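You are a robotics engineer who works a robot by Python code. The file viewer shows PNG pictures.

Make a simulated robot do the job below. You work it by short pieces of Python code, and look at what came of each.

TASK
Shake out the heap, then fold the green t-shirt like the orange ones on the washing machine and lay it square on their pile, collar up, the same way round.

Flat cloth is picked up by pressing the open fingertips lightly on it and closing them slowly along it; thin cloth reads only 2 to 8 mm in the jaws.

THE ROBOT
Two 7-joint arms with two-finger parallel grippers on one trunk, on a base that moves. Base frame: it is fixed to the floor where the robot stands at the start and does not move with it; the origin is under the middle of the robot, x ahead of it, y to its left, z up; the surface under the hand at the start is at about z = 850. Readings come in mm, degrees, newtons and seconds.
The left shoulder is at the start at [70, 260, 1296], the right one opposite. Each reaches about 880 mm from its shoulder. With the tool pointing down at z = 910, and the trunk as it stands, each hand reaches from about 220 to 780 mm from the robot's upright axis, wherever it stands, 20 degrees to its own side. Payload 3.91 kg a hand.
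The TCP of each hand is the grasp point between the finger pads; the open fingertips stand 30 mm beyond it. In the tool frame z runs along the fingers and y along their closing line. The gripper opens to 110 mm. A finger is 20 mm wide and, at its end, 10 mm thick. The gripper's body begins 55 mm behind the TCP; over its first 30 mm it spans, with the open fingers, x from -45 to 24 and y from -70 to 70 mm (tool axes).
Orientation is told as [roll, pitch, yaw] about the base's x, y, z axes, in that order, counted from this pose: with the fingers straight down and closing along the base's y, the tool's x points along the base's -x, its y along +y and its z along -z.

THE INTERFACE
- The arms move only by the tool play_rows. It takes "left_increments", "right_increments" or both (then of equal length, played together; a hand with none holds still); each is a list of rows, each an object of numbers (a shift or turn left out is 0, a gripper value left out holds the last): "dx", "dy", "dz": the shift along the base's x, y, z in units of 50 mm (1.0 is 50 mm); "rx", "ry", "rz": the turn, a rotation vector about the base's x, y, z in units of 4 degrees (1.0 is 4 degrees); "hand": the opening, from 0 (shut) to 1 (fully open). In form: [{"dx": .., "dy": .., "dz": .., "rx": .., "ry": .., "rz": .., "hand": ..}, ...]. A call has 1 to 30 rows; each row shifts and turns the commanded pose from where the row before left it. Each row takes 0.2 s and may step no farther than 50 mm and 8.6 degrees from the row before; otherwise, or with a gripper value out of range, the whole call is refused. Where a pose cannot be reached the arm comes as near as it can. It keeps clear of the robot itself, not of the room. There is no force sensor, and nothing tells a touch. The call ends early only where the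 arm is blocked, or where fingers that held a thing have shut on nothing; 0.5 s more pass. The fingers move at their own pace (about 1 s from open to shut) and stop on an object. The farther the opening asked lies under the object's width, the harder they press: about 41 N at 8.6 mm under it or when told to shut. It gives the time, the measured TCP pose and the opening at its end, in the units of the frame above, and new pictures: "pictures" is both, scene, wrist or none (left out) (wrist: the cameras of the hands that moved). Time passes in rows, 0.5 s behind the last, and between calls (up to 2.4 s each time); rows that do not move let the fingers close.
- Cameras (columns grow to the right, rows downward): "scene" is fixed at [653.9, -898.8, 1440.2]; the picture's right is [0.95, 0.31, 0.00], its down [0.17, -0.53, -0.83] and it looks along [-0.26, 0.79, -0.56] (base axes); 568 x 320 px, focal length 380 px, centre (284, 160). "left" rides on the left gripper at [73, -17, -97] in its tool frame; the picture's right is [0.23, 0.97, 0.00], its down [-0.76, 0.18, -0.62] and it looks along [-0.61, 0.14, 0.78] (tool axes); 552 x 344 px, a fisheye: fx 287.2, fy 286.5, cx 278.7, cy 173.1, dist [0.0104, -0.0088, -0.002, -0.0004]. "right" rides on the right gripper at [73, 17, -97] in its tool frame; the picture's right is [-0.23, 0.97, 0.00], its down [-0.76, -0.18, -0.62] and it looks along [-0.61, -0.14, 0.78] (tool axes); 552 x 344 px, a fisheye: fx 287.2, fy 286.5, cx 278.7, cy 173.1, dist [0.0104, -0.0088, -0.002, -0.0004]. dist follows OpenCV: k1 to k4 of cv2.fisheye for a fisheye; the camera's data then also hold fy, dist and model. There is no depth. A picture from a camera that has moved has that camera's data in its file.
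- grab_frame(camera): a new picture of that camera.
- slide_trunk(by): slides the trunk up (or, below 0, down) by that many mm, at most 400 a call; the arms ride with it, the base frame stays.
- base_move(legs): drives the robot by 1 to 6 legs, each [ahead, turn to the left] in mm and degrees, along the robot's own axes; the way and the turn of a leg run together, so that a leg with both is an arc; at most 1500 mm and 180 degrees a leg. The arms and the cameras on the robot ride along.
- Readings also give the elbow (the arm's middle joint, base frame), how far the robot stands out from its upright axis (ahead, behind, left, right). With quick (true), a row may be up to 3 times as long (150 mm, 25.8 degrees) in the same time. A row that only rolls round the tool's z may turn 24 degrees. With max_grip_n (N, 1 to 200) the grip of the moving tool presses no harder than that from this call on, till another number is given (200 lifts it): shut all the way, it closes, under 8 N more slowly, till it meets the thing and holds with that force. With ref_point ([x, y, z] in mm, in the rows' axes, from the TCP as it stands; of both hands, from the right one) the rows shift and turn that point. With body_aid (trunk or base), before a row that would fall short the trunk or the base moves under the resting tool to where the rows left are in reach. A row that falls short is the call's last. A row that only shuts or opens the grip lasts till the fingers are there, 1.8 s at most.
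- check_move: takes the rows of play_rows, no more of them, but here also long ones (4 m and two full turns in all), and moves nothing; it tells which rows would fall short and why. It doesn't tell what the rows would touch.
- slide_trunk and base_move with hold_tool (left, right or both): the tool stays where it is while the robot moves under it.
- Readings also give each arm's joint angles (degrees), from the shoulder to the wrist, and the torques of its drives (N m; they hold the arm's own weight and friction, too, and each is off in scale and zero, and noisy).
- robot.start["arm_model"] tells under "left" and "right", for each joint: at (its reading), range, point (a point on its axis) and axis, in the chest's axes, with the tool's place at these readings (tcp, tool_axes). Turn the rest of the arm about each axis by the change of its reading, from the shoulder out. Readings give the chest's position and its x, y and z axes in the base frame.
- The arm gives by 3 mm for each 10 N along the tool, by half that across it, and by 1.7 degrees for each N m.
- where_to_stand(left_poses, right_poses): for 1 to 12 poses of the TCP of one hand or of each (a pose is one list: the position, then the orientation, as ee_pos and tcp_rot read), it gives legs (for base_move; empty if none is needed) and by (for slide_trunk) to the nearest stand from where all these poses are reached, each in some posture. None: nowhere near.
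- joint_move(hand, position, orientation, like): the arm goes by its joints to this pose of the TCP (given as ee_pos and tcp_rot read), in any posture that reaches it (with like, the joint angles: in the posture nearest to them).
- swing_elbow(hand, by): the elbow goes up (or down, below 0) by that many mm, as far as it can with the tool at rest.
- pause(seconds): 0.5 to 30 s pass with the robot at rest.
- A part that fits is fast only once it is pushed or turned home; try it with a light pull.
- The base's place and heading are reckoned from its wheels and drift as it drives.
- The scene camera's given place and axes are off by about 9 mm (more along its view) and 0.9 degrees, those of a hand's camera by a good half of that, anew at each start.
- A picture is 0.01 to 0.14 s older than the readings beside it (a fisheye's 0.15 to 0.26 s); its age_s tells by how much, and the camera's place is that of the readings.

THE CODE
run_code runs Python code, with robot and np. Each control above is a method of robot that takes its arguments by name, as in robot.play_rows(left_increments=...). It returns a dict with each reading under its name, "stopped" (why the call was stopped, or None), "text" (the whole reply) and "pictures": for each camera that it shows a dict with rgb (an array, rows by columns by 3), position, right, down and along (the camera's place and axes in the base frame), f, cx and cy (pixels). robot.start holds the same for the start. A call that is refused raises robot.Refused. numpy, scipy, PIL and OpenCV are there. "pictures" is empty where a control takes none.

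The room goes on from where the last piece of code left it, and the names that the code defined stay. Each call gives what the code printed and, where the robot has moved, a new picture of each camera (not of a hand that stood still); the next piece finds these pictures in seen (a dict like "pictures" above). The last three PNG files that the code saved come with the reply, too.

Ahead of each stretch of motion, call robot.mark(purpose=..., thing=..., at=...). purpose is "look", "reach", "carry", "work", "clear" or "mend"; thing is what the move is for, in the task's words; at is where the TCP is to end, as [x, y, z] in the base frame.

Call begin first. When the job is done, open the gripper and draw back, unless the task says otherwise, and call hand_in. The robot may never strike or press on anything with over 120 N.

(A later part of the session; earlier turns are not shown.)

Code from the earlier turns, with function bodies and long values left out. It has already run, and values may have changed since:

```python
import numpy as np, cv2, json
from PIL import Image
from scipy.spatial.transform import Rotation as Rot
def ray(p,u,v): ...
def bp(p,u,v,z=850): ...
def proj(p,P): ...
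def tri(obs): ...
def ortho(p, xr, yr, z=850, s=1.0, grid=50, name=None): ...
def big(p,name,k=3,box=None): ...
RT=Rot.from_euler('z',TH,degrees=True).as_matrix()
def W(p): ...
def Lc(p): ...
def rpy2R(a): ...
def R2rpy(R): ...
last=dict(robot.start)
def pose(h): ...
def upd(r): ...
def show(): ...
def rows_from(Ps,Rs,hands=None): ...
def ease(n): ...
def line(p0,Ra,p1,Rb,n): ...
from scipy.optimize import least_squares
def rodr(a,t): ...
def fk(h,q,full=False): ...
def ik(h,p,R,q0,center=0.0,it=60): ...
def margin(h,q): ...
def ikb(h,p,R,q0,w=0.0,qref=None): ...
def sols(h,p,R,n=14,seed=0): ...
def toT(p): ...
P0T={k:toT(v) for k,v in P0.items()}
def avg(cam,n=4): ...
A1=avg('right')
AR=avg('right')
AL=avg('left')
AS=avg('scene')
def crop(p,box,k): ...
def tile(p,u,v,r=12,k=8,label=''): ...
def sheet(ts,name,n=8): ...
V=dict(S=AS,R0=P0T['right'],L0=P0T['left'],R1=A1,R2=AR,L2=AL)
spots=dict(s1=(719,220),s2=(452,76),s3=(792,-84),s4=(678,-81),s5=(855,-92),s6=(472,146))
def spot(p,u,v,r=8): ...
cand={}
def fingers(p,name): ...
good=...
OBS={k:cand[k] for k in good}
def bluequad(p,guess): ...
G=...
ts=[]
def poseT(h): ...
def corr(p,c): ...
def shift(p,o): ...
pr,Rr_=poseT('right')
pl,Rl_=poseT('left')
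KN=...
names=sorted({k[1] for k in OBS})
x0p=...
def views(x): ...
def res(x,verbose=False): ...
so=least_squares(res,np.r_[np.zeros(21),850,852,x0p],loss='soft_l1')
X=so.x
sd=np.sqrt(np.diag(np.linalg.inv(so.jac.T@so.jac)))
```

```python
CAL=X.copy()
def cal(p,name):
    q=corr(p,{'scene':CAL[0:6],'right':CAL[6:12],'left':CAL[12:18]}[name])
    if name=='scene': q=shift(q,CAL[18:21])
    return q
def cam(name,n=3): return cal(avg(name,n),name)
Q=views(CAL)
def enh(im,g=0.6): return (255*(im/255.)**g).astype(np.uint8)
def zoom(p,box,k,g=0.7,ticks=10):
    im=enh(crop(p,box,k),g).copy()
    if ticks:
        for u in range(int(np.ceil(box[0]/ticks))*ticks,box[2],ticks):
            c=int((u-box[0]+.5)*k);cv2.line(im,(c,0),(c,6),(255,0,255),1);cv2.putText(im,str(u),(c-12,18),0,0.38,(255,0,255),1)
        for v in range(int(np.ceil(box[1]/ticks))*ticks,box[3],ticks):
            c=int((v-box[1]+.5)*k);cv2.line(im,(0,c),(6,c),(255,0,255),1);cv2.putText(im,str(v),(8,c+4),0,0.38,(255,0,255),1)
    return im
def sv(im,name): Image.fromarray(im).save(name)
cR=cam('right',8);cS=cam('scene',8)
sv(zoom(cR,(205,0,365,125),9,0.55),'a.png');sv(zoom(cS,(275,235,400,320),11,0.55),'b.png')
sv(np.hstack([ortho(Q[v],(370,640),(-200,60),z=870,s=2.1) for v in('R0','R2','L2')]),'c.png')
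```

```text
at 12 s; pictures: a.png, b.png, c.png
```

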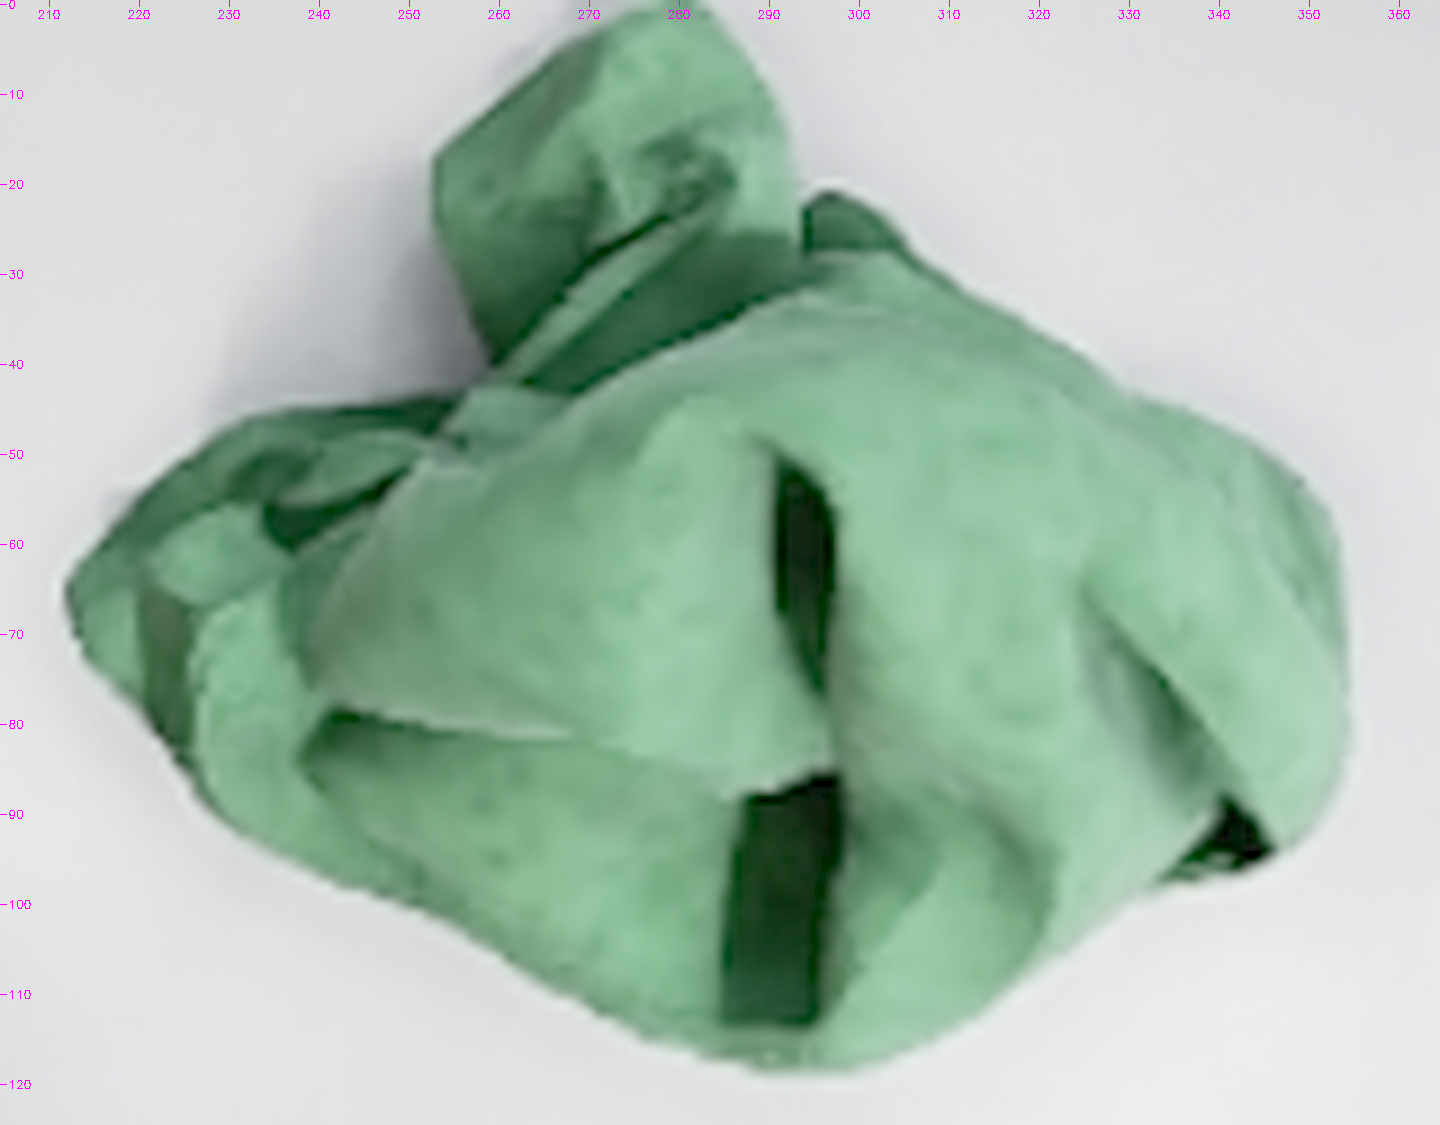

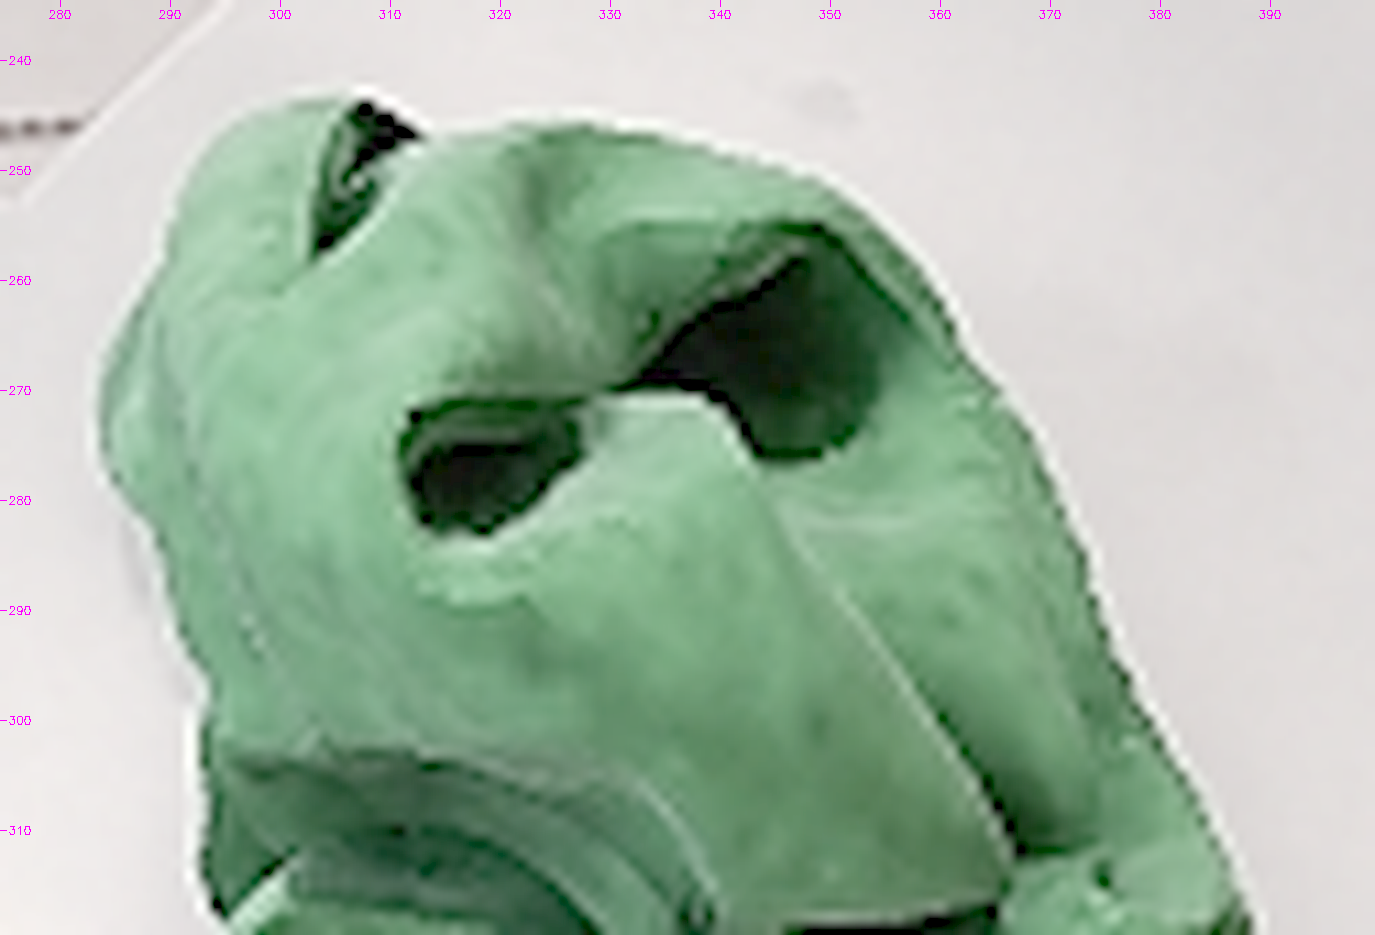

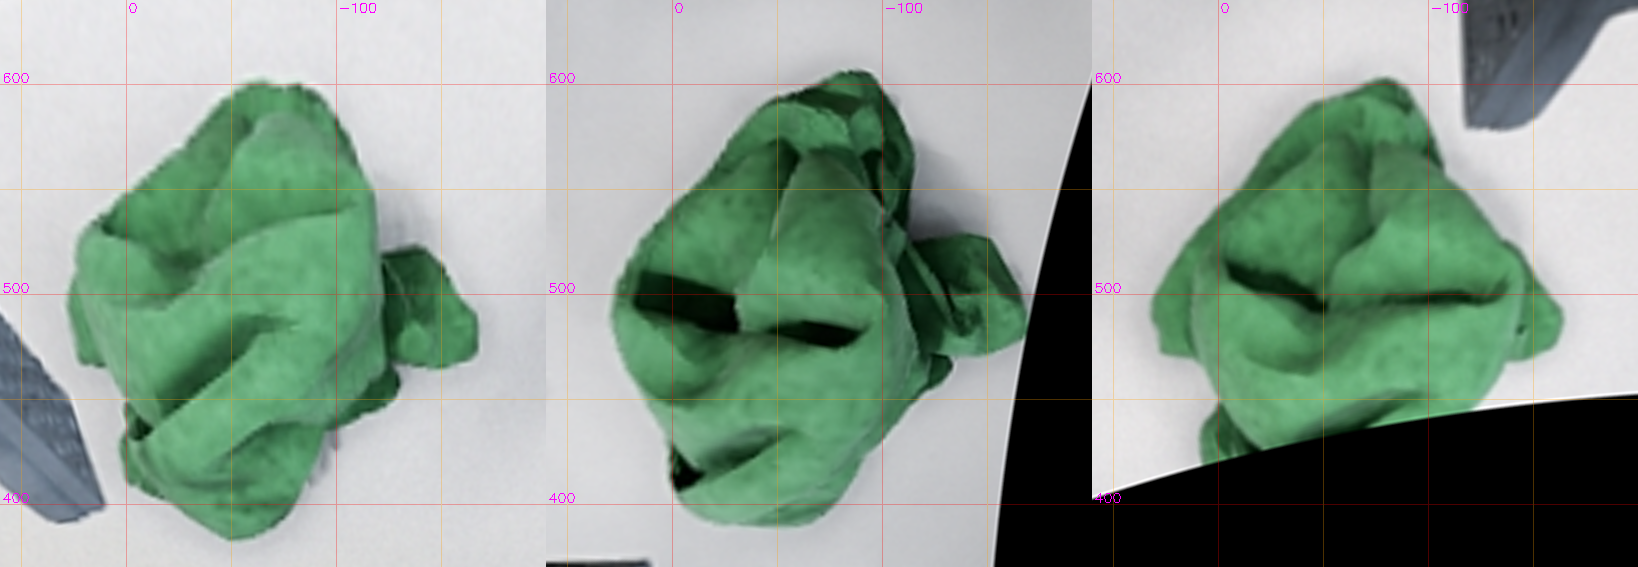

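```python
def chestT():
    return Lc(last['chest position']),RT.T@np.array(last['chest axes']).T
def tool(z,x):
    z=np.array(z,float);z/=np.linalg.norm(z);x=np.array(x,float);x-=z*(x@z);x/=np.linalg.norm(x);return np.c_[x,np.cross(z,x),z]
def solsT(h,p,R,dz=0,n=10):
    c,Rc=chestT();c=c+[0,0,dz]
    for q in sols(h,Rc.T@(np.array(p)-c),Rc.T@R,n):
        print('    ',q.round(),'elb',(Rc@fk(h,q,True)[2][3]+c).round(),'m',round(margin(h,q)))
for z,x in [([0,1,-.3],[0,0,-1]),([1,1,-.4],[0,0,-1]),([1,1,-.4],[0,0,1]),([1,0,-.4],[0,-1,0]),([1,1,-.4],[1,-1,0]),([1,1,0],[1,-1,0]),([0,1,-.3],[1,0,0])]:
    for dz in(0,130):
        print('right',z,x,dz);solsT('right',[500,0,1480],tool(z,x),dz)
for p,z,x in [([380,330,1150],[0,-1,-.2],[-1,0,0]),([480,330,1200],[0,-1,-.2],[0,0,1]),([480,330,1150],[0,-1,-.2],[0,0,-1]),([380,250,1150],[1,-1,0],[0,0,1]),([380,250,1150],[1,-1,0],[1,1,0]),([480,50,1000],[1,-1,0],[0,0,1]),([480,50,1000],[1,-1,0],[0,0,-1])]:
    print('left',p,z,x);solsT('left',p,tool(z,x),130)
```

```text
right [0, 1, -0.3] [0, 0, -1] 0
     [108.  34. -64.  98. -43.  30. 104.] elb [ 391. -428. 1412.] m 41
     [-47. 144.  70. 100.   1.  34. 121.] elb [ 326. -439. 1510.] m 3
right [0, 1, -0.3] [0, 0, -1] 130
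     [ 92.  38. -64. 110. -39.  20.  96.] elb [ 398. -449. 1451.] m 34
right [1, 1, -0.4] [0, 0, -1] 0
     [129.  31. -78. 120. -56. -17. 148.] elb [ 342. -411. 1513.] m 24
right [1, 1, -0.4] [0, 0, -1] 130
     [118.  32. -87. 133. -49. -36. 147.] elb [ 379. -415. 1583.] m 11
right [1, 1, -0.4] [0, 0, 1] 0
     [130.  32. -80. 120. -54. -16. -32.] elb [ 336. -413. 1519.] m 24
right [1, 1, -0.4] [0, 0, 1] 130
     [117.  32. -86. 133. -50. -36. -33.] elb [ 380. -415. 1582.] m 11
right [1, 0, -0.4] [0, -1, 0] 0
     [ 162.    0. -109.  110.  -72.   -2.  109.] elb [ 204. -217. 1652.] m 8
right [1, 0, -0.4] [0, -1, 0] 130
     [ 155.   -9. -116.  125.  -72.  -16.  133.] elb [ 243. -155. 1753.] m 12
right [1, 1, -0.4] [1, -1, 0] 0
     [130.  32. -80. 120. -54. -16.  58.] elb [ 336. -413. 1519.] m 24
right [1, 1, -0.4] [1, -1, 0] 130
     [117.  32. -86. 133. -50. -36.  57.] elb [ 380. -415. 1582.] m 11
right [1, 1, 0] [1, -1, 0] 0
     [119.  34. -74. 128. -48. -37.  51.] elb [ 368. -425. 1463.] m 16
     [-40. 146.  74. 128. -23. -36.  54.] elb [ 301. -427. 1545.] m 1
     [  72.  -13.  -26.  127.   64. -113. -130.] elb [ 428. -137. 1210.] m 2
right [1, 1, 0] [1, -1, 0] 130
     [ 95.  35. -74. 137. -35. -54.  30.] elb [ 407. -431. 1462.] m 7
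     [  50.  -14.  -32.  138.   71. -102. -145.] elb [ 366. -131. 1210.] m 6
right [0, 1, -0.3] [1, 0, 0] 0
     [110.  35. -68.  99. -39.  31.  15.] elb [ 385. -432. 1420.] m 45
right [0, 1, -0.3] [1, 0, 0] 130
     [ 93.  38. -66. 110. -37.  20.   6.] elb [ 396. -451. 1456.] m 34
left [380, 330, 1150] [0, -1, -0.2] [-1, 0, 0]
     [ 26.  70. -44. 104. -44.  52. 122.] elb [ 131.  623. 1304.] m 40
left [480, 330, 1200] [0, -1, -0.2] [0, 0, 1]
     [  71.   66.  -91.   92.  -22.   60. -130.] elb [ 218.  610. 1366.] m 42
left [480, 330, 1150] [0, -1, -0.2] [0, 0, -1]
     [ 56.  62. -74.  85. -39.  60.  34.] elb [ 225.  595. 1319.] m 45
left [380, 250, 1150] [1, -1, 0] [0, 0, 1]
     [   7.   69.  -64.  130.   28.    6. -141.] elb [  81.  614. 1265.] m 14
     [ -21.   50.  -13.  130.   -8.    6. -143.] elb [ -13.  553. 1183.] m 14
left [380, 250, 1150] [1, -1, 0] [1, 1, 0]
     [  5.  68. -62. 130.  26.   6. -51.] elb [  77.  613. 1262.] m 14
     [-23.  43.  -5. 130. -17.   6. -53.] elb [ -28.  526. 1159.] m 14
left [480, 50, 1000] [1, -1, 0] [0, 0, 1]
     [  29.   28.  -90.   91.   37.    2. -141.] elb [ 220.  428. 1120.] m 31
     [ -4.  -7.   2.  90. -49.  -2. 172.] elb [  62.  228. 1049.] m 0
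left [480, 50, 1000] [1, -1, 0] [0, 0, -1]
     [ 12.  24. -59.  93.  12.   7.  25.] elb [ 144.  405. 1082.] m 47
     [  2.  16. -36.  93. -10.   7.  13.] elb [  94.  356. 1058.] m 39
at 12 s; pictures: none, as the robot has not moved
```

```python
def Rdown(yaw,pitch=0,roll=0): return rpy2R([roll,pitch,yaw])   # table frame
CMD={h:poseT(h) for h in('left','right')}
HAND={'left':1.0,'right':1.0}
def path(h,wps):
    # wps: list of (pos,R,n_rows,hand) ; straight segments, table frame
    p,R=CMD[h];Ps=[p];Rs=[R];Hs=[None];hd=HAND[h]
    for w in wps:
        p1=np.array(w[0],float) if w[0] is not None else Ps[-1];R1=w[1] if w[1] is not None else Rs[-1];n=w[2];h1=w[3] if len(w)>3 else None
        rv=Rot.from_matrix(R1@Rs[-1].T).as_rotvec();s=ease(n) if len(wps)==1 else np.linspace(0,1,n+1);p0=Ps[-1];Ra=Rs[-1]
        for i,t in enumerate(s[1:]):
            Ps.append(p0+(p1-p0)*t);Rs.append(Rot.from_rotvec(rv*t).as_matrix()@Ra);Hs.append(None if h1 is None else hd+(h1-hd)*(i+1)/n)
        if h1 is not None: hd=h1
    return Ps,Rs,Hs
def smooth(P,it=1):
    Ps,Rs,Hs=P;A=np.array(Ps)
    for k in range(it): A[1:-1]=0.25*A[:-2]+0.5*A[1:-1]+0.25*A[2:]
    return list(A),Rs,Hs
def mkrows(P): return rows_from([W(p) for p in P[0]],[RT@R for R in P[1]],P[2])
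def args(left,right):
    kw={}
    if left is not None: kw['left_increments']=mkrows(left)
    if right is not None: kw['right_increments']=mkrows(right)
    if len(kw)==2:
        n=max(len(v) for v in kw.values())
        for v in kw.values(): v+= [dict(dx=0.)]*(n-len(v))
    return kw
def chk(left=None,right=None,**k):
    t=robot.check_move(**args(left,right),**k)['text'];print('CHECK:',t);return t
def go(left=None,right=None,check=True,**k):
    kw=args(left,right)
    if check:
        t=robot.check_move(**kw)['text']
        if 'short' in t and 'no row' not in t.lower(): print('NOT PLAYED:',t);raise RuntimeError('check failed')
    r=upd(robot.play_rows(**kw,**k))
    for h,P in(('left',left),('right',right)):
        if P is None: continue
        CMD[h]=(P[0][-1],P[1][-1]);hs=[x for x in P[2] if x is not None]
        if hs: HAND[h]=hs[-1]
        p,R=poseT(h);print(h,'at',p.round(1),'err',(p-CMD[h][0]).round(1),'rot',round(np.degrees(Rot.from_matrix(R@CMD[h][1].T).magnitude()),1),'gap',last[h+'_finger_gap'],'q',np.round(last[h+'_joint angles']))
        if r.get('stopped'): CMD[h]=(p,R)
    return r
def mark(purpose,thing,at): robot.mark(purpose=purpose,thing=thing,at=[float(v) for v in W(at)])
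Pp=path('right',[([495,-150,975],Rdown(90),7,0.75)])
t=chk(right=Pp)
```

```text
CHECK: every row is in reach
at 12 s; pictures: scene
```

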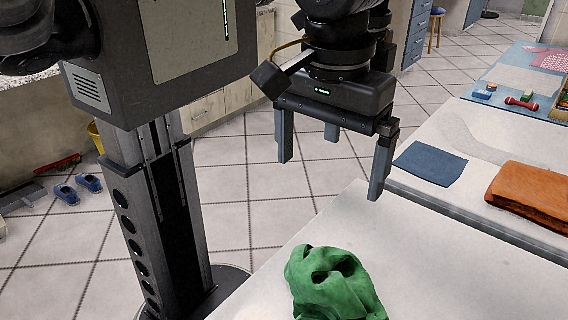

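```python
mark('reach','the heap (green t-shirt)',[495,-148,882])
go(right=Pp)
cR=cam('right',4);sv(zoom(cR,(120,0,440,220),5,0.6,20),'a.png');sv(ortho(cR,(400,620),(-200,20),z=865,s=4,grid=10),'b.png')
```

```text
right at [ 495.3 -149.5  974.4] err [ 0.3  0.5 -0.6] rot 0.3 gap 82.4 q [ 104.   19. -127.  107.  -56.    5.   86.]
at 14 s; pictures: scene, right, a.png, b.png
```

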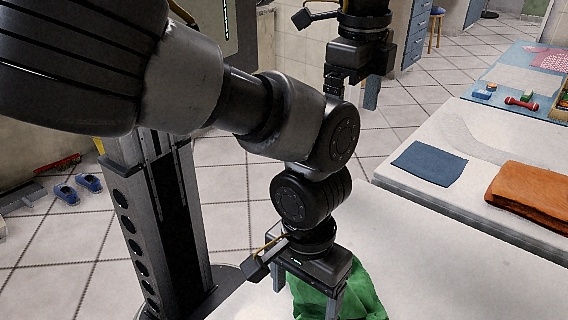

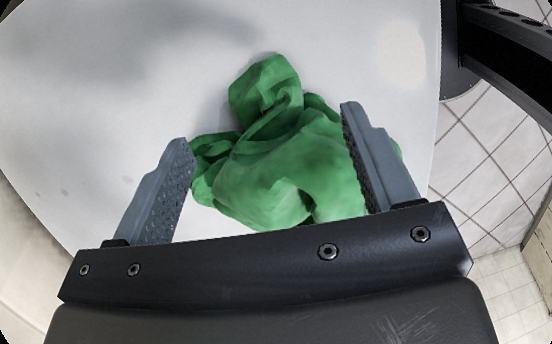

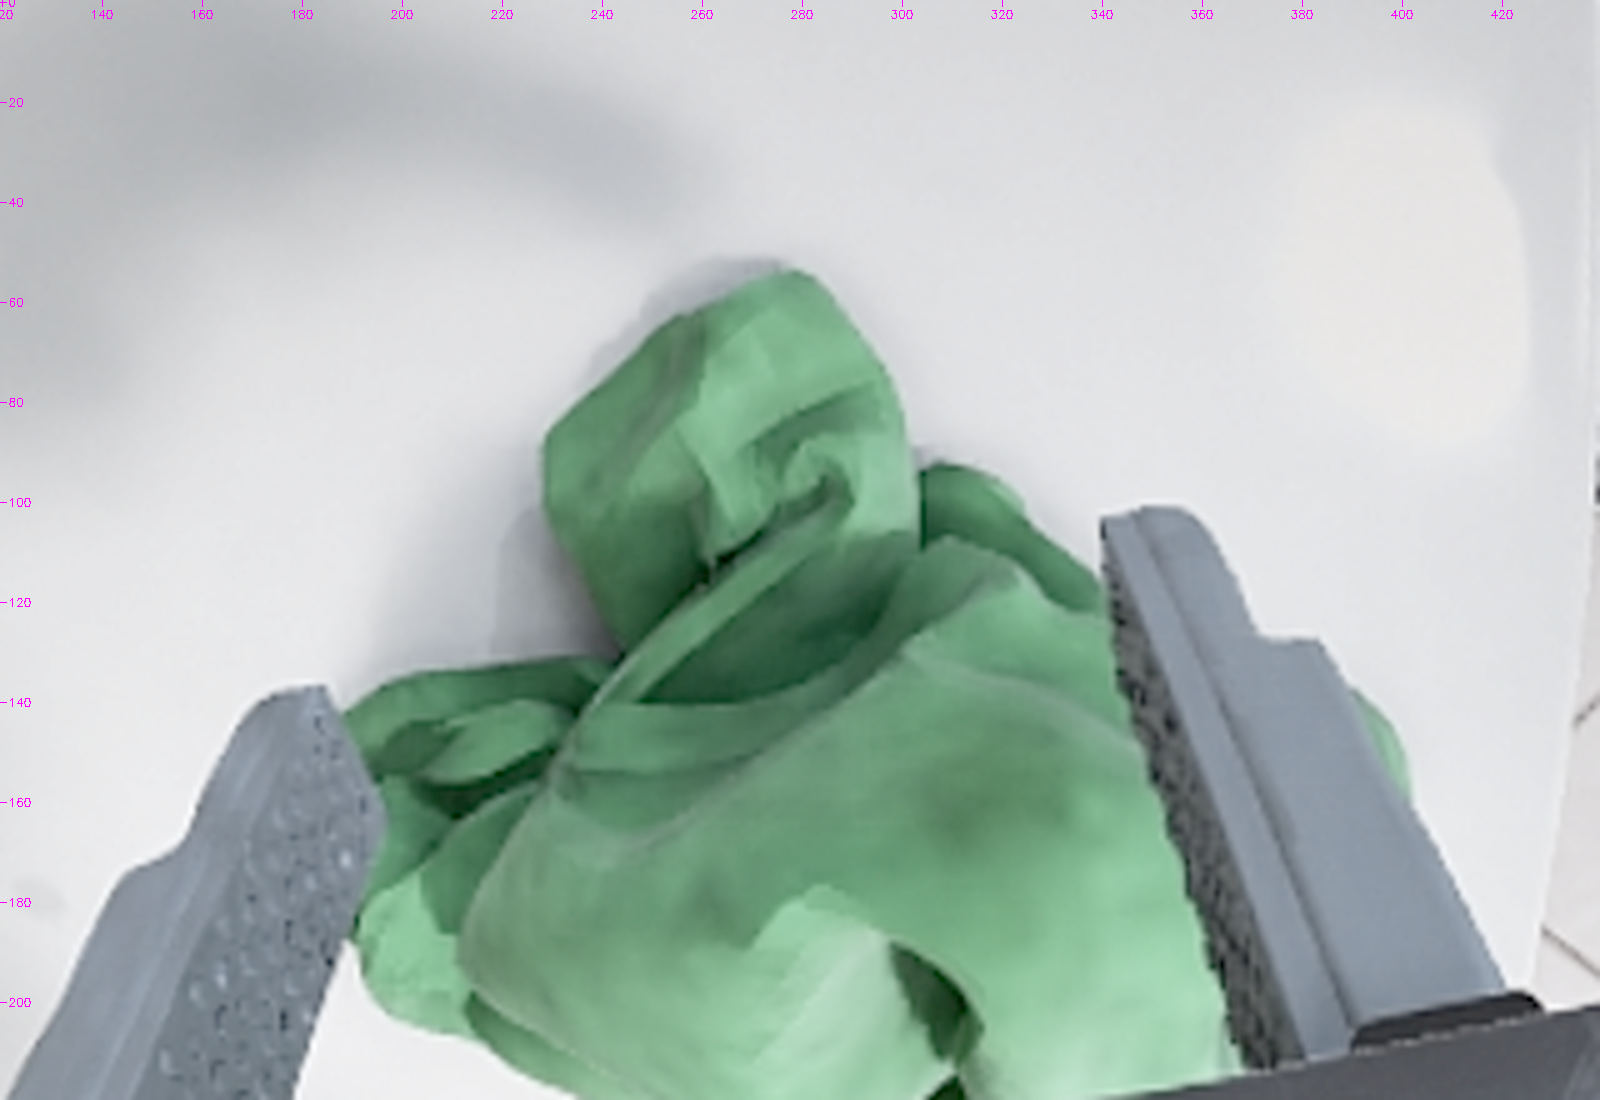

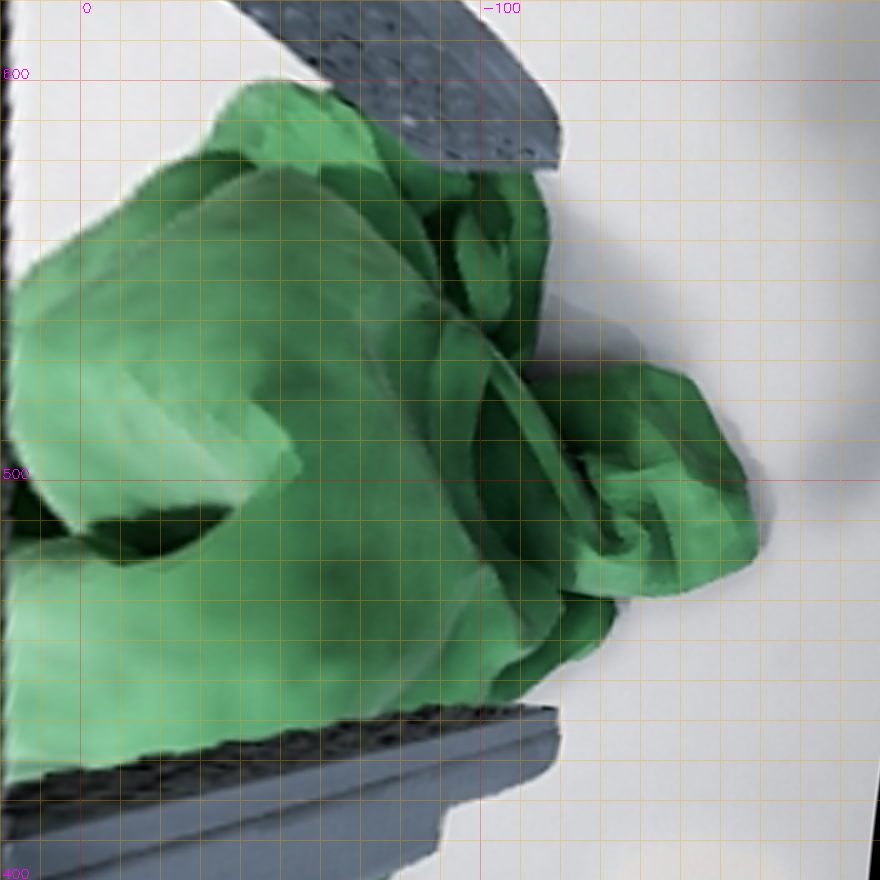

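```python
go(right=path('right',[([499,-146,883],Rdown(90),5)]))
go(right=path('right',[(None,None,5,0.0),(None,None,1,0.0)]))
```

```text
right at [ 499.4 -145.6  883.2] err [0.4 0.4 0.2] rot 0.3 gap 82.4 q [  90.   19. -123.   97.  -57.   -4.   79.]
right at [ 499.1 -144.9  883.4] err [0.1 1.1 0.4] rot 0.3 gap 6.5 q [  90.   18. -123.   97.  -58.   -4.   79.]
at 24 s; pictures: scene, right
```

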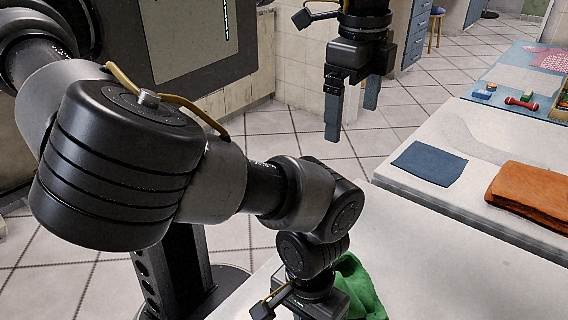

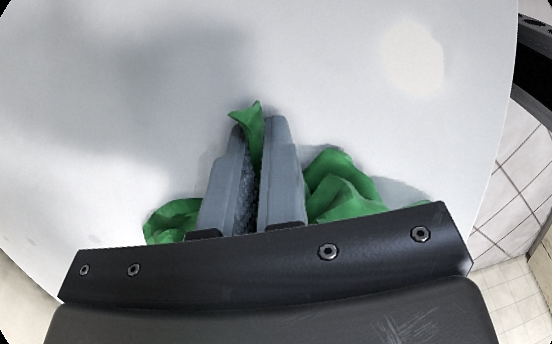

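```python
def jm(h,p,R,like):
    c,Rc=chestT();q,e=ikb(h,Rc.T@(np.array(p,float)-c),Rc.T@R,like,w=2);print('ik',q.round(),round(e,1))
    r=upd(robot.joint_move(hand=h,position=[float(v) for v in W(p)],orientation=[float(v) for v in R2rpy(RT@R)],like=[float(v) for v in q]))
    CMD[h]=(np.array(p,float),R);pp,RR=poseT(h);print(h,'at',pp.round(1),'q',last[h+'_joint angles'])
Rlift=tool([0.15,1,-0.45],[0,0,-1])
Plift=smooth(path('right',[([500,-100,1000],Rdown(90,-8),4),([500,-30,1250],Rdown(88,-35),7),([500,0,1440],Rlift,6)]))
chk(right=Plift)
mark('reach','the green t-shirt (second shoulder)',[380,330,1150])
jm('left',[380,330,1150],tool([0,-1,-.15],[-1,0,0]),[26,70,-44,104,-44,52,122])
```

```text
CHECK: right hand would fall short: row 14, 15, 16, 17 (row 14: the arm would meet the other arm; short by 17.0 mm and 3.0 degrees; another posture of the arm reaches the last pose; with body_aid the robot looks for a place from which the rows are in reach)
ik [ 17.  73. -14. 115. -47.  54. 143.] 0.0
left at [ 380.3  330.3 1149.5] q [16.9, 72.5, -14.0, 114.6, -46.8, 54.0, 142.4]
at 30 s; pictures: scene, left
```

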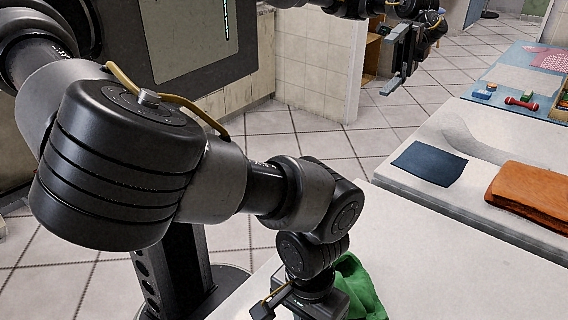

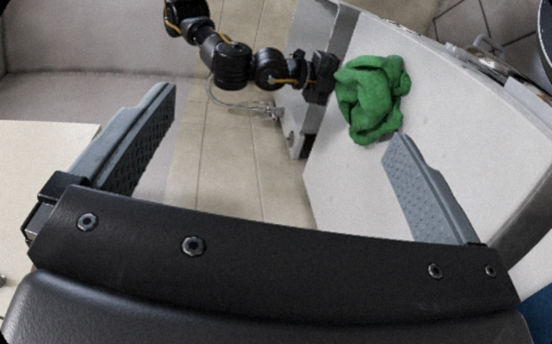

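```python
cL=cam('left',5)
sv(zoom(cL,(0,0,552,344),3,0.8,20),'a.png')
for uv in [(2,120),(100,123),(132,198),(163,205),(172,150),(180,85),(305,165),(315,232),(2,290),(20,262)]:
    d=ray(cL,*uv);o=cL['position']
    print(uv,d.round(3)*100,[ (o+d*(Xp-o[0])/d[0]).round() for Xp in(600,650,950)])
print(cL['position'])
```

```text
(2, 120) [ 40.6 -63.8  65.5] [array([ 600.,  -28., 1639.]), array([ 650., -107., 1719.]), array([ 950., -579., 2204.])]
(100, 123) [ 49.5 -79.   36.3] [array([ 600.,  -35., 1390.]), array([ 650., -115., 1426.]), array([ 950., -594., 1647.])]
(132, 198) [ 70.3 -67.1  23.7] [array([ 600.,  147., 1277.]), array([ 650.,   99., 1294.]), array([ 950., -187., 1395.])]
(163, 205) [ 72.7 -67.4  13. ] [array([ 600.,  155., 1232.]), array([ 650.,  108., 1241.]), array([ 950., -170., 1295.])]
(172, 150) [ 58.7 -80.1  11.4] [array([ 600.,   31., 1237.]), array([ 650.,  -37., 1247.]), array([ 950., -447., 1305.])]
(180, 85) [ 39.5 -91.2  11.1] [array([ 600., -237., 1261.]), array([ 650., -353., 1276.]), array([  950., -1046.,  1360.])]
(305, 165) [ 56.2 -75.2 -34.4] [array([ 600.,   38., 1009.]), array([650., -29., 978.]), array([ 950., -431.,  795.])]
(315, 232) [ 71.6 -58.  -38.9] [array([ 600.,  188., 1028.]), array([ 650.,  147., 1001.]), array([950., -96., 837.])]
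(2, 290) [ 74.3 -27.4  61.1] [array([ 600.,  313., 1414.]), array([ 650.,  295., 1455.]), array([ 950.,  184., 1702.])]
(20, 262) [ 73.1 -37.7  56.9] [array([ 600.,  271., 1402.]), array([ 650.,  245., 1441.]), array([ 950.,   90., 1674.])]
[ 316.8  417.2 1181.6]
at 30 s; pictures: a.png
```

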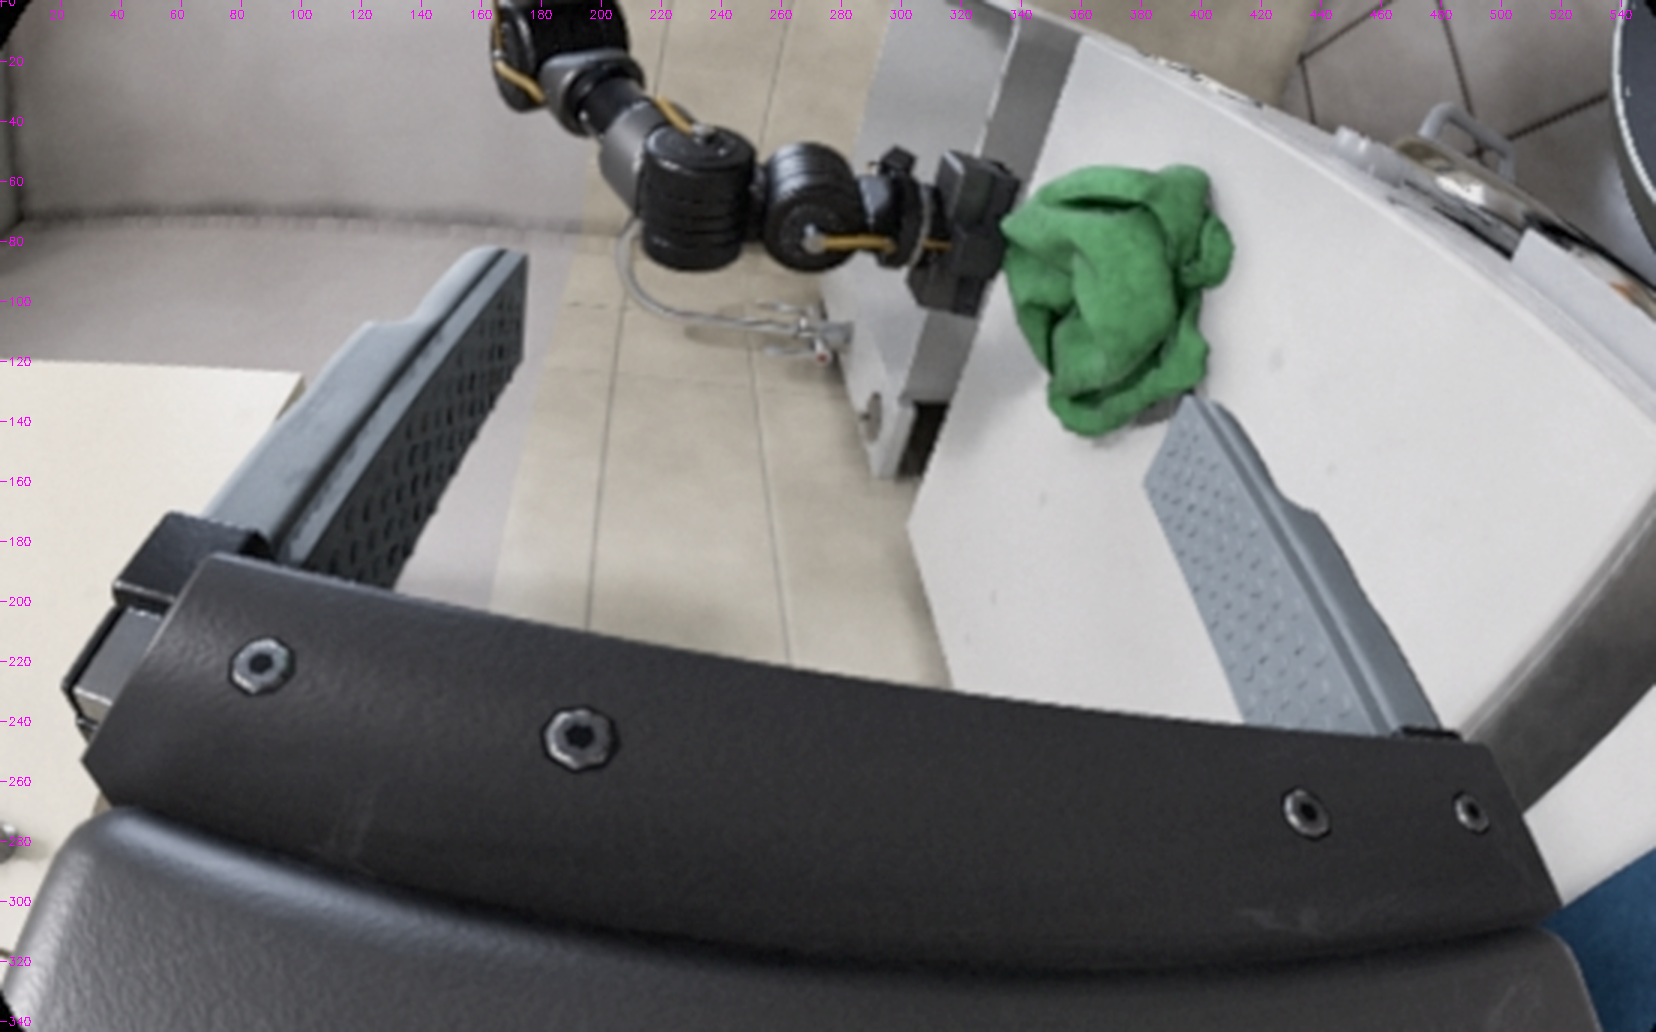

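```python
mark('work','the heap (lift and shake out the green t-shirt)',[500,0,1440])
go(right=Plift)
cL=cam('left',4);cS=cam('scene',4)
def upright(p,k=3,g=0.75):
    return enh(np.ascontiguousarray(np.rot90(crop(p,(0,0,552,260),k),-1)),g)
sv(upright(cL),'a.png');sv(zoom(cS,(200,0,480,320),4,0.7,20),'b.png')
```

```text
right at [ 500.8    1.4 1440. ] err [0.8 1.4 0. ] rot 0.2 gap 6.5 q [115.  36. -76. 105. -40.  22. 111.]
at 35 s; pictures: scene, right, a.png, b.png
```

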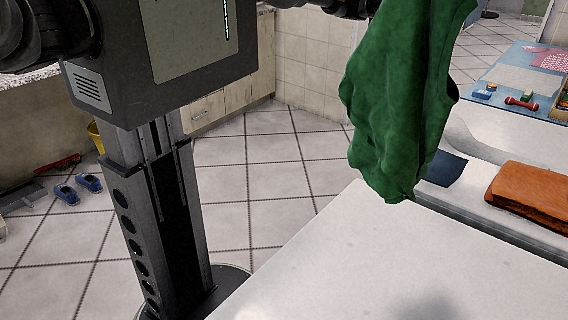

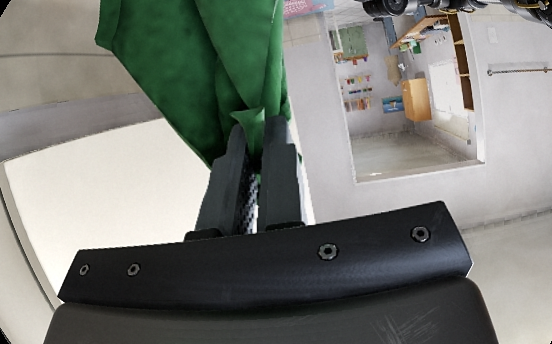

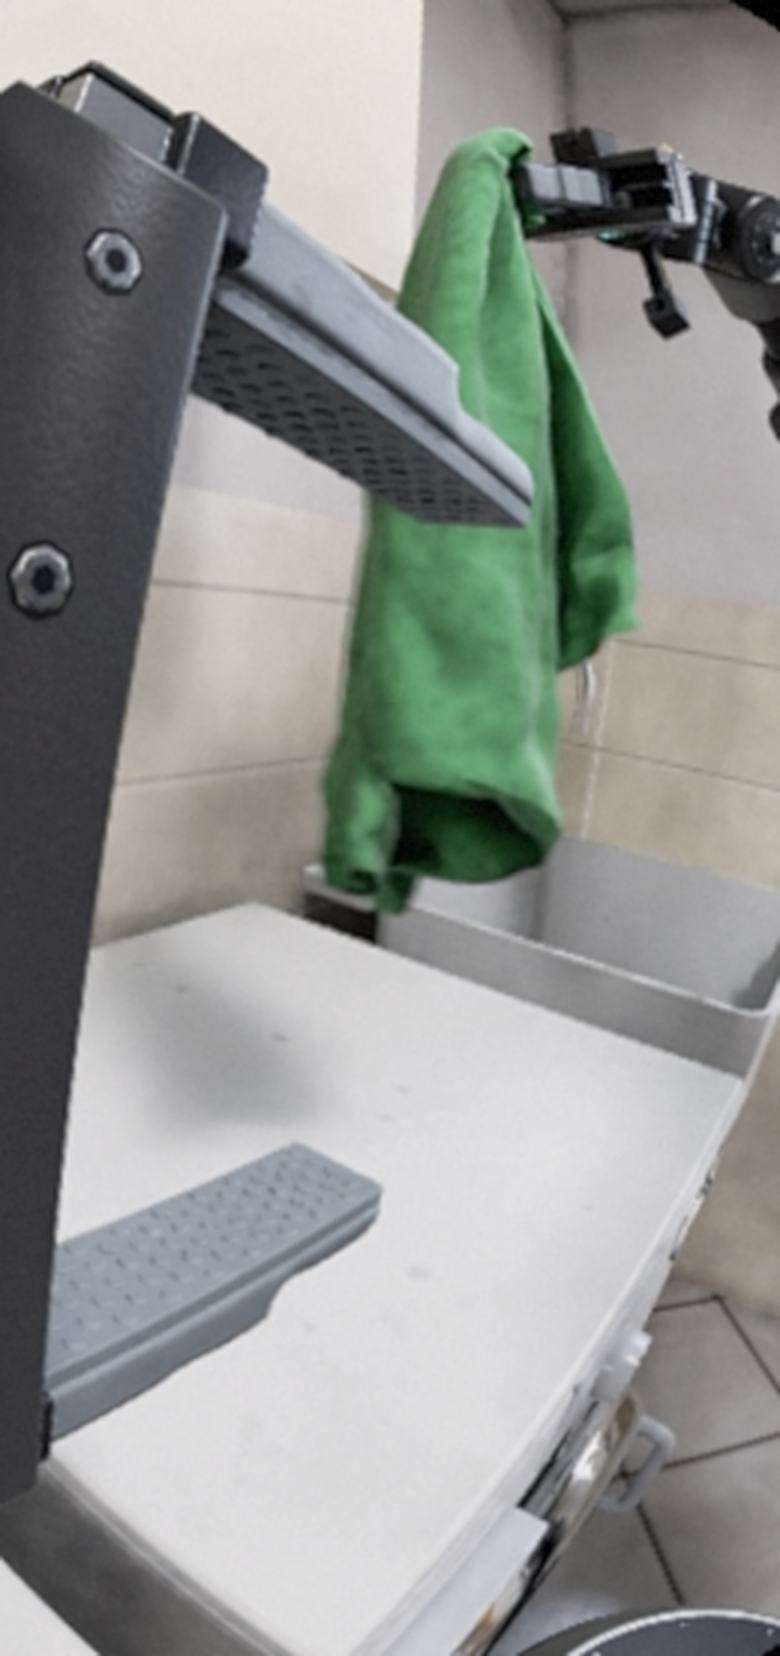

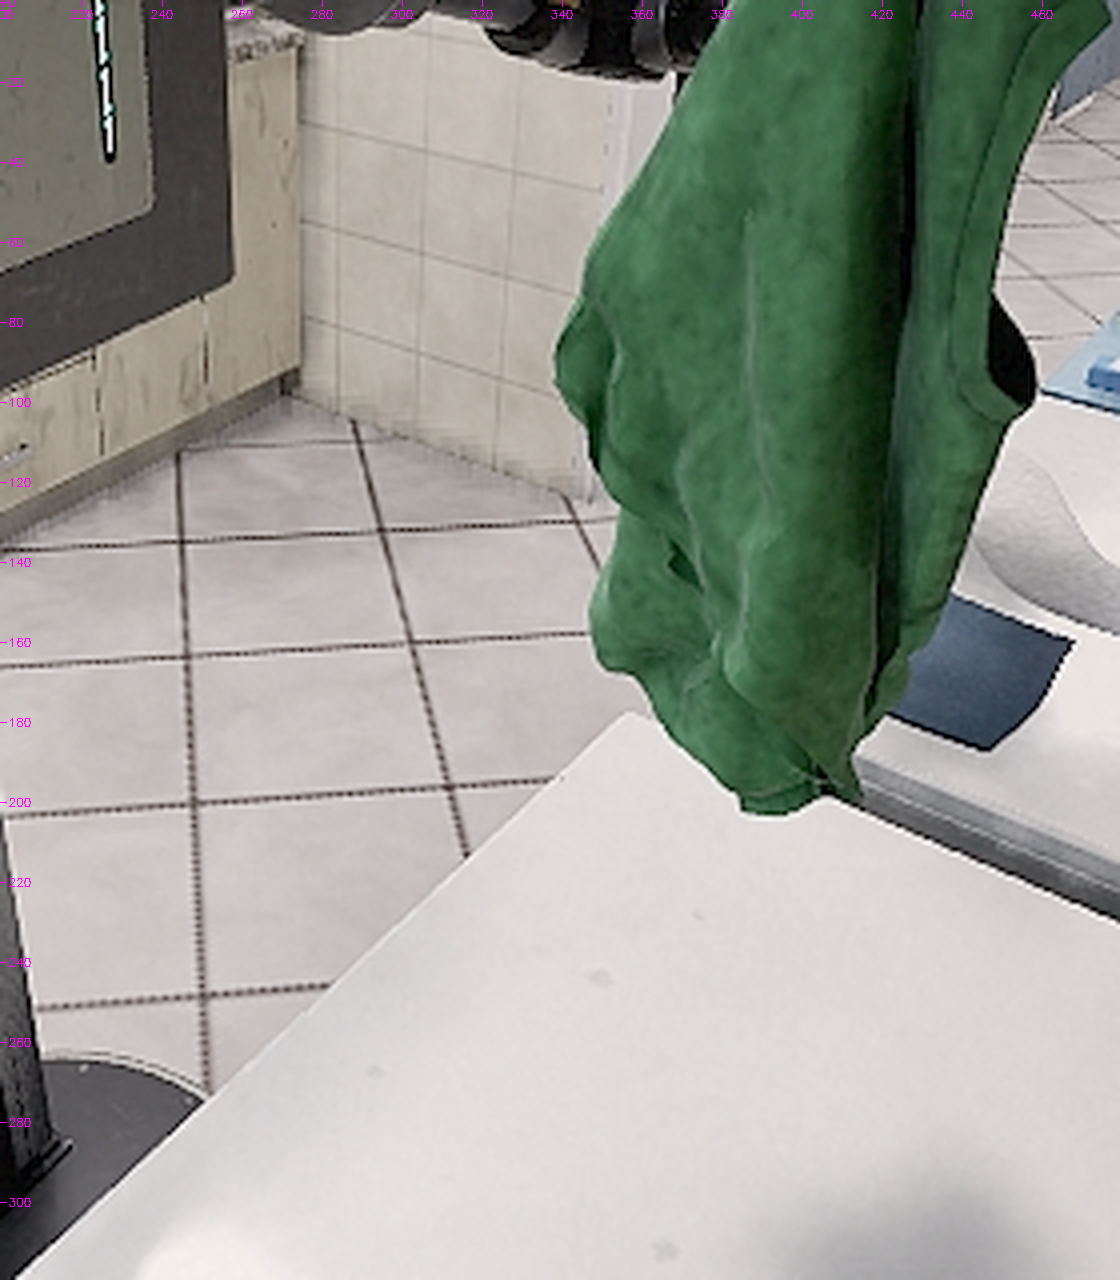

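```python
p0,Ra=CMD['right']
Rb=Rot.from_euler('x',-14,degrees=True).as_matrix()@Ra
w=[]
for i in range(3):
    w+=[(p0+[0,-25,-125],Rb,1),(None,None,1),(p0,Ra,1),(None,None,1)]
Ps=path('right',w)
mark('work','the heap (shake out the green t-shirt)',p0)
print(robot.check_move(**args(None,Ps))['text'])
go(right=Ps,check=False,quick=True)
upd(robot.pause(seconds=1.0))
cL=cam('left',4);cS=cam('scene',4);cR=cam('right',3)
sv(upright(cL,4)[100:1500],'a.png');sv(zoom(cS,(280,0,500,260),5,0.6,20),'b.png')
```

```text
every row is in reach
right at [ 499.4    1.6 1440.7] err [-0.6  1.6  0.7] rot 0.1 gap 6.5 q [116.  36. -77. 106. -39.  22. 112.]
at 43 s; pictures: scene, a.png, b.png
```

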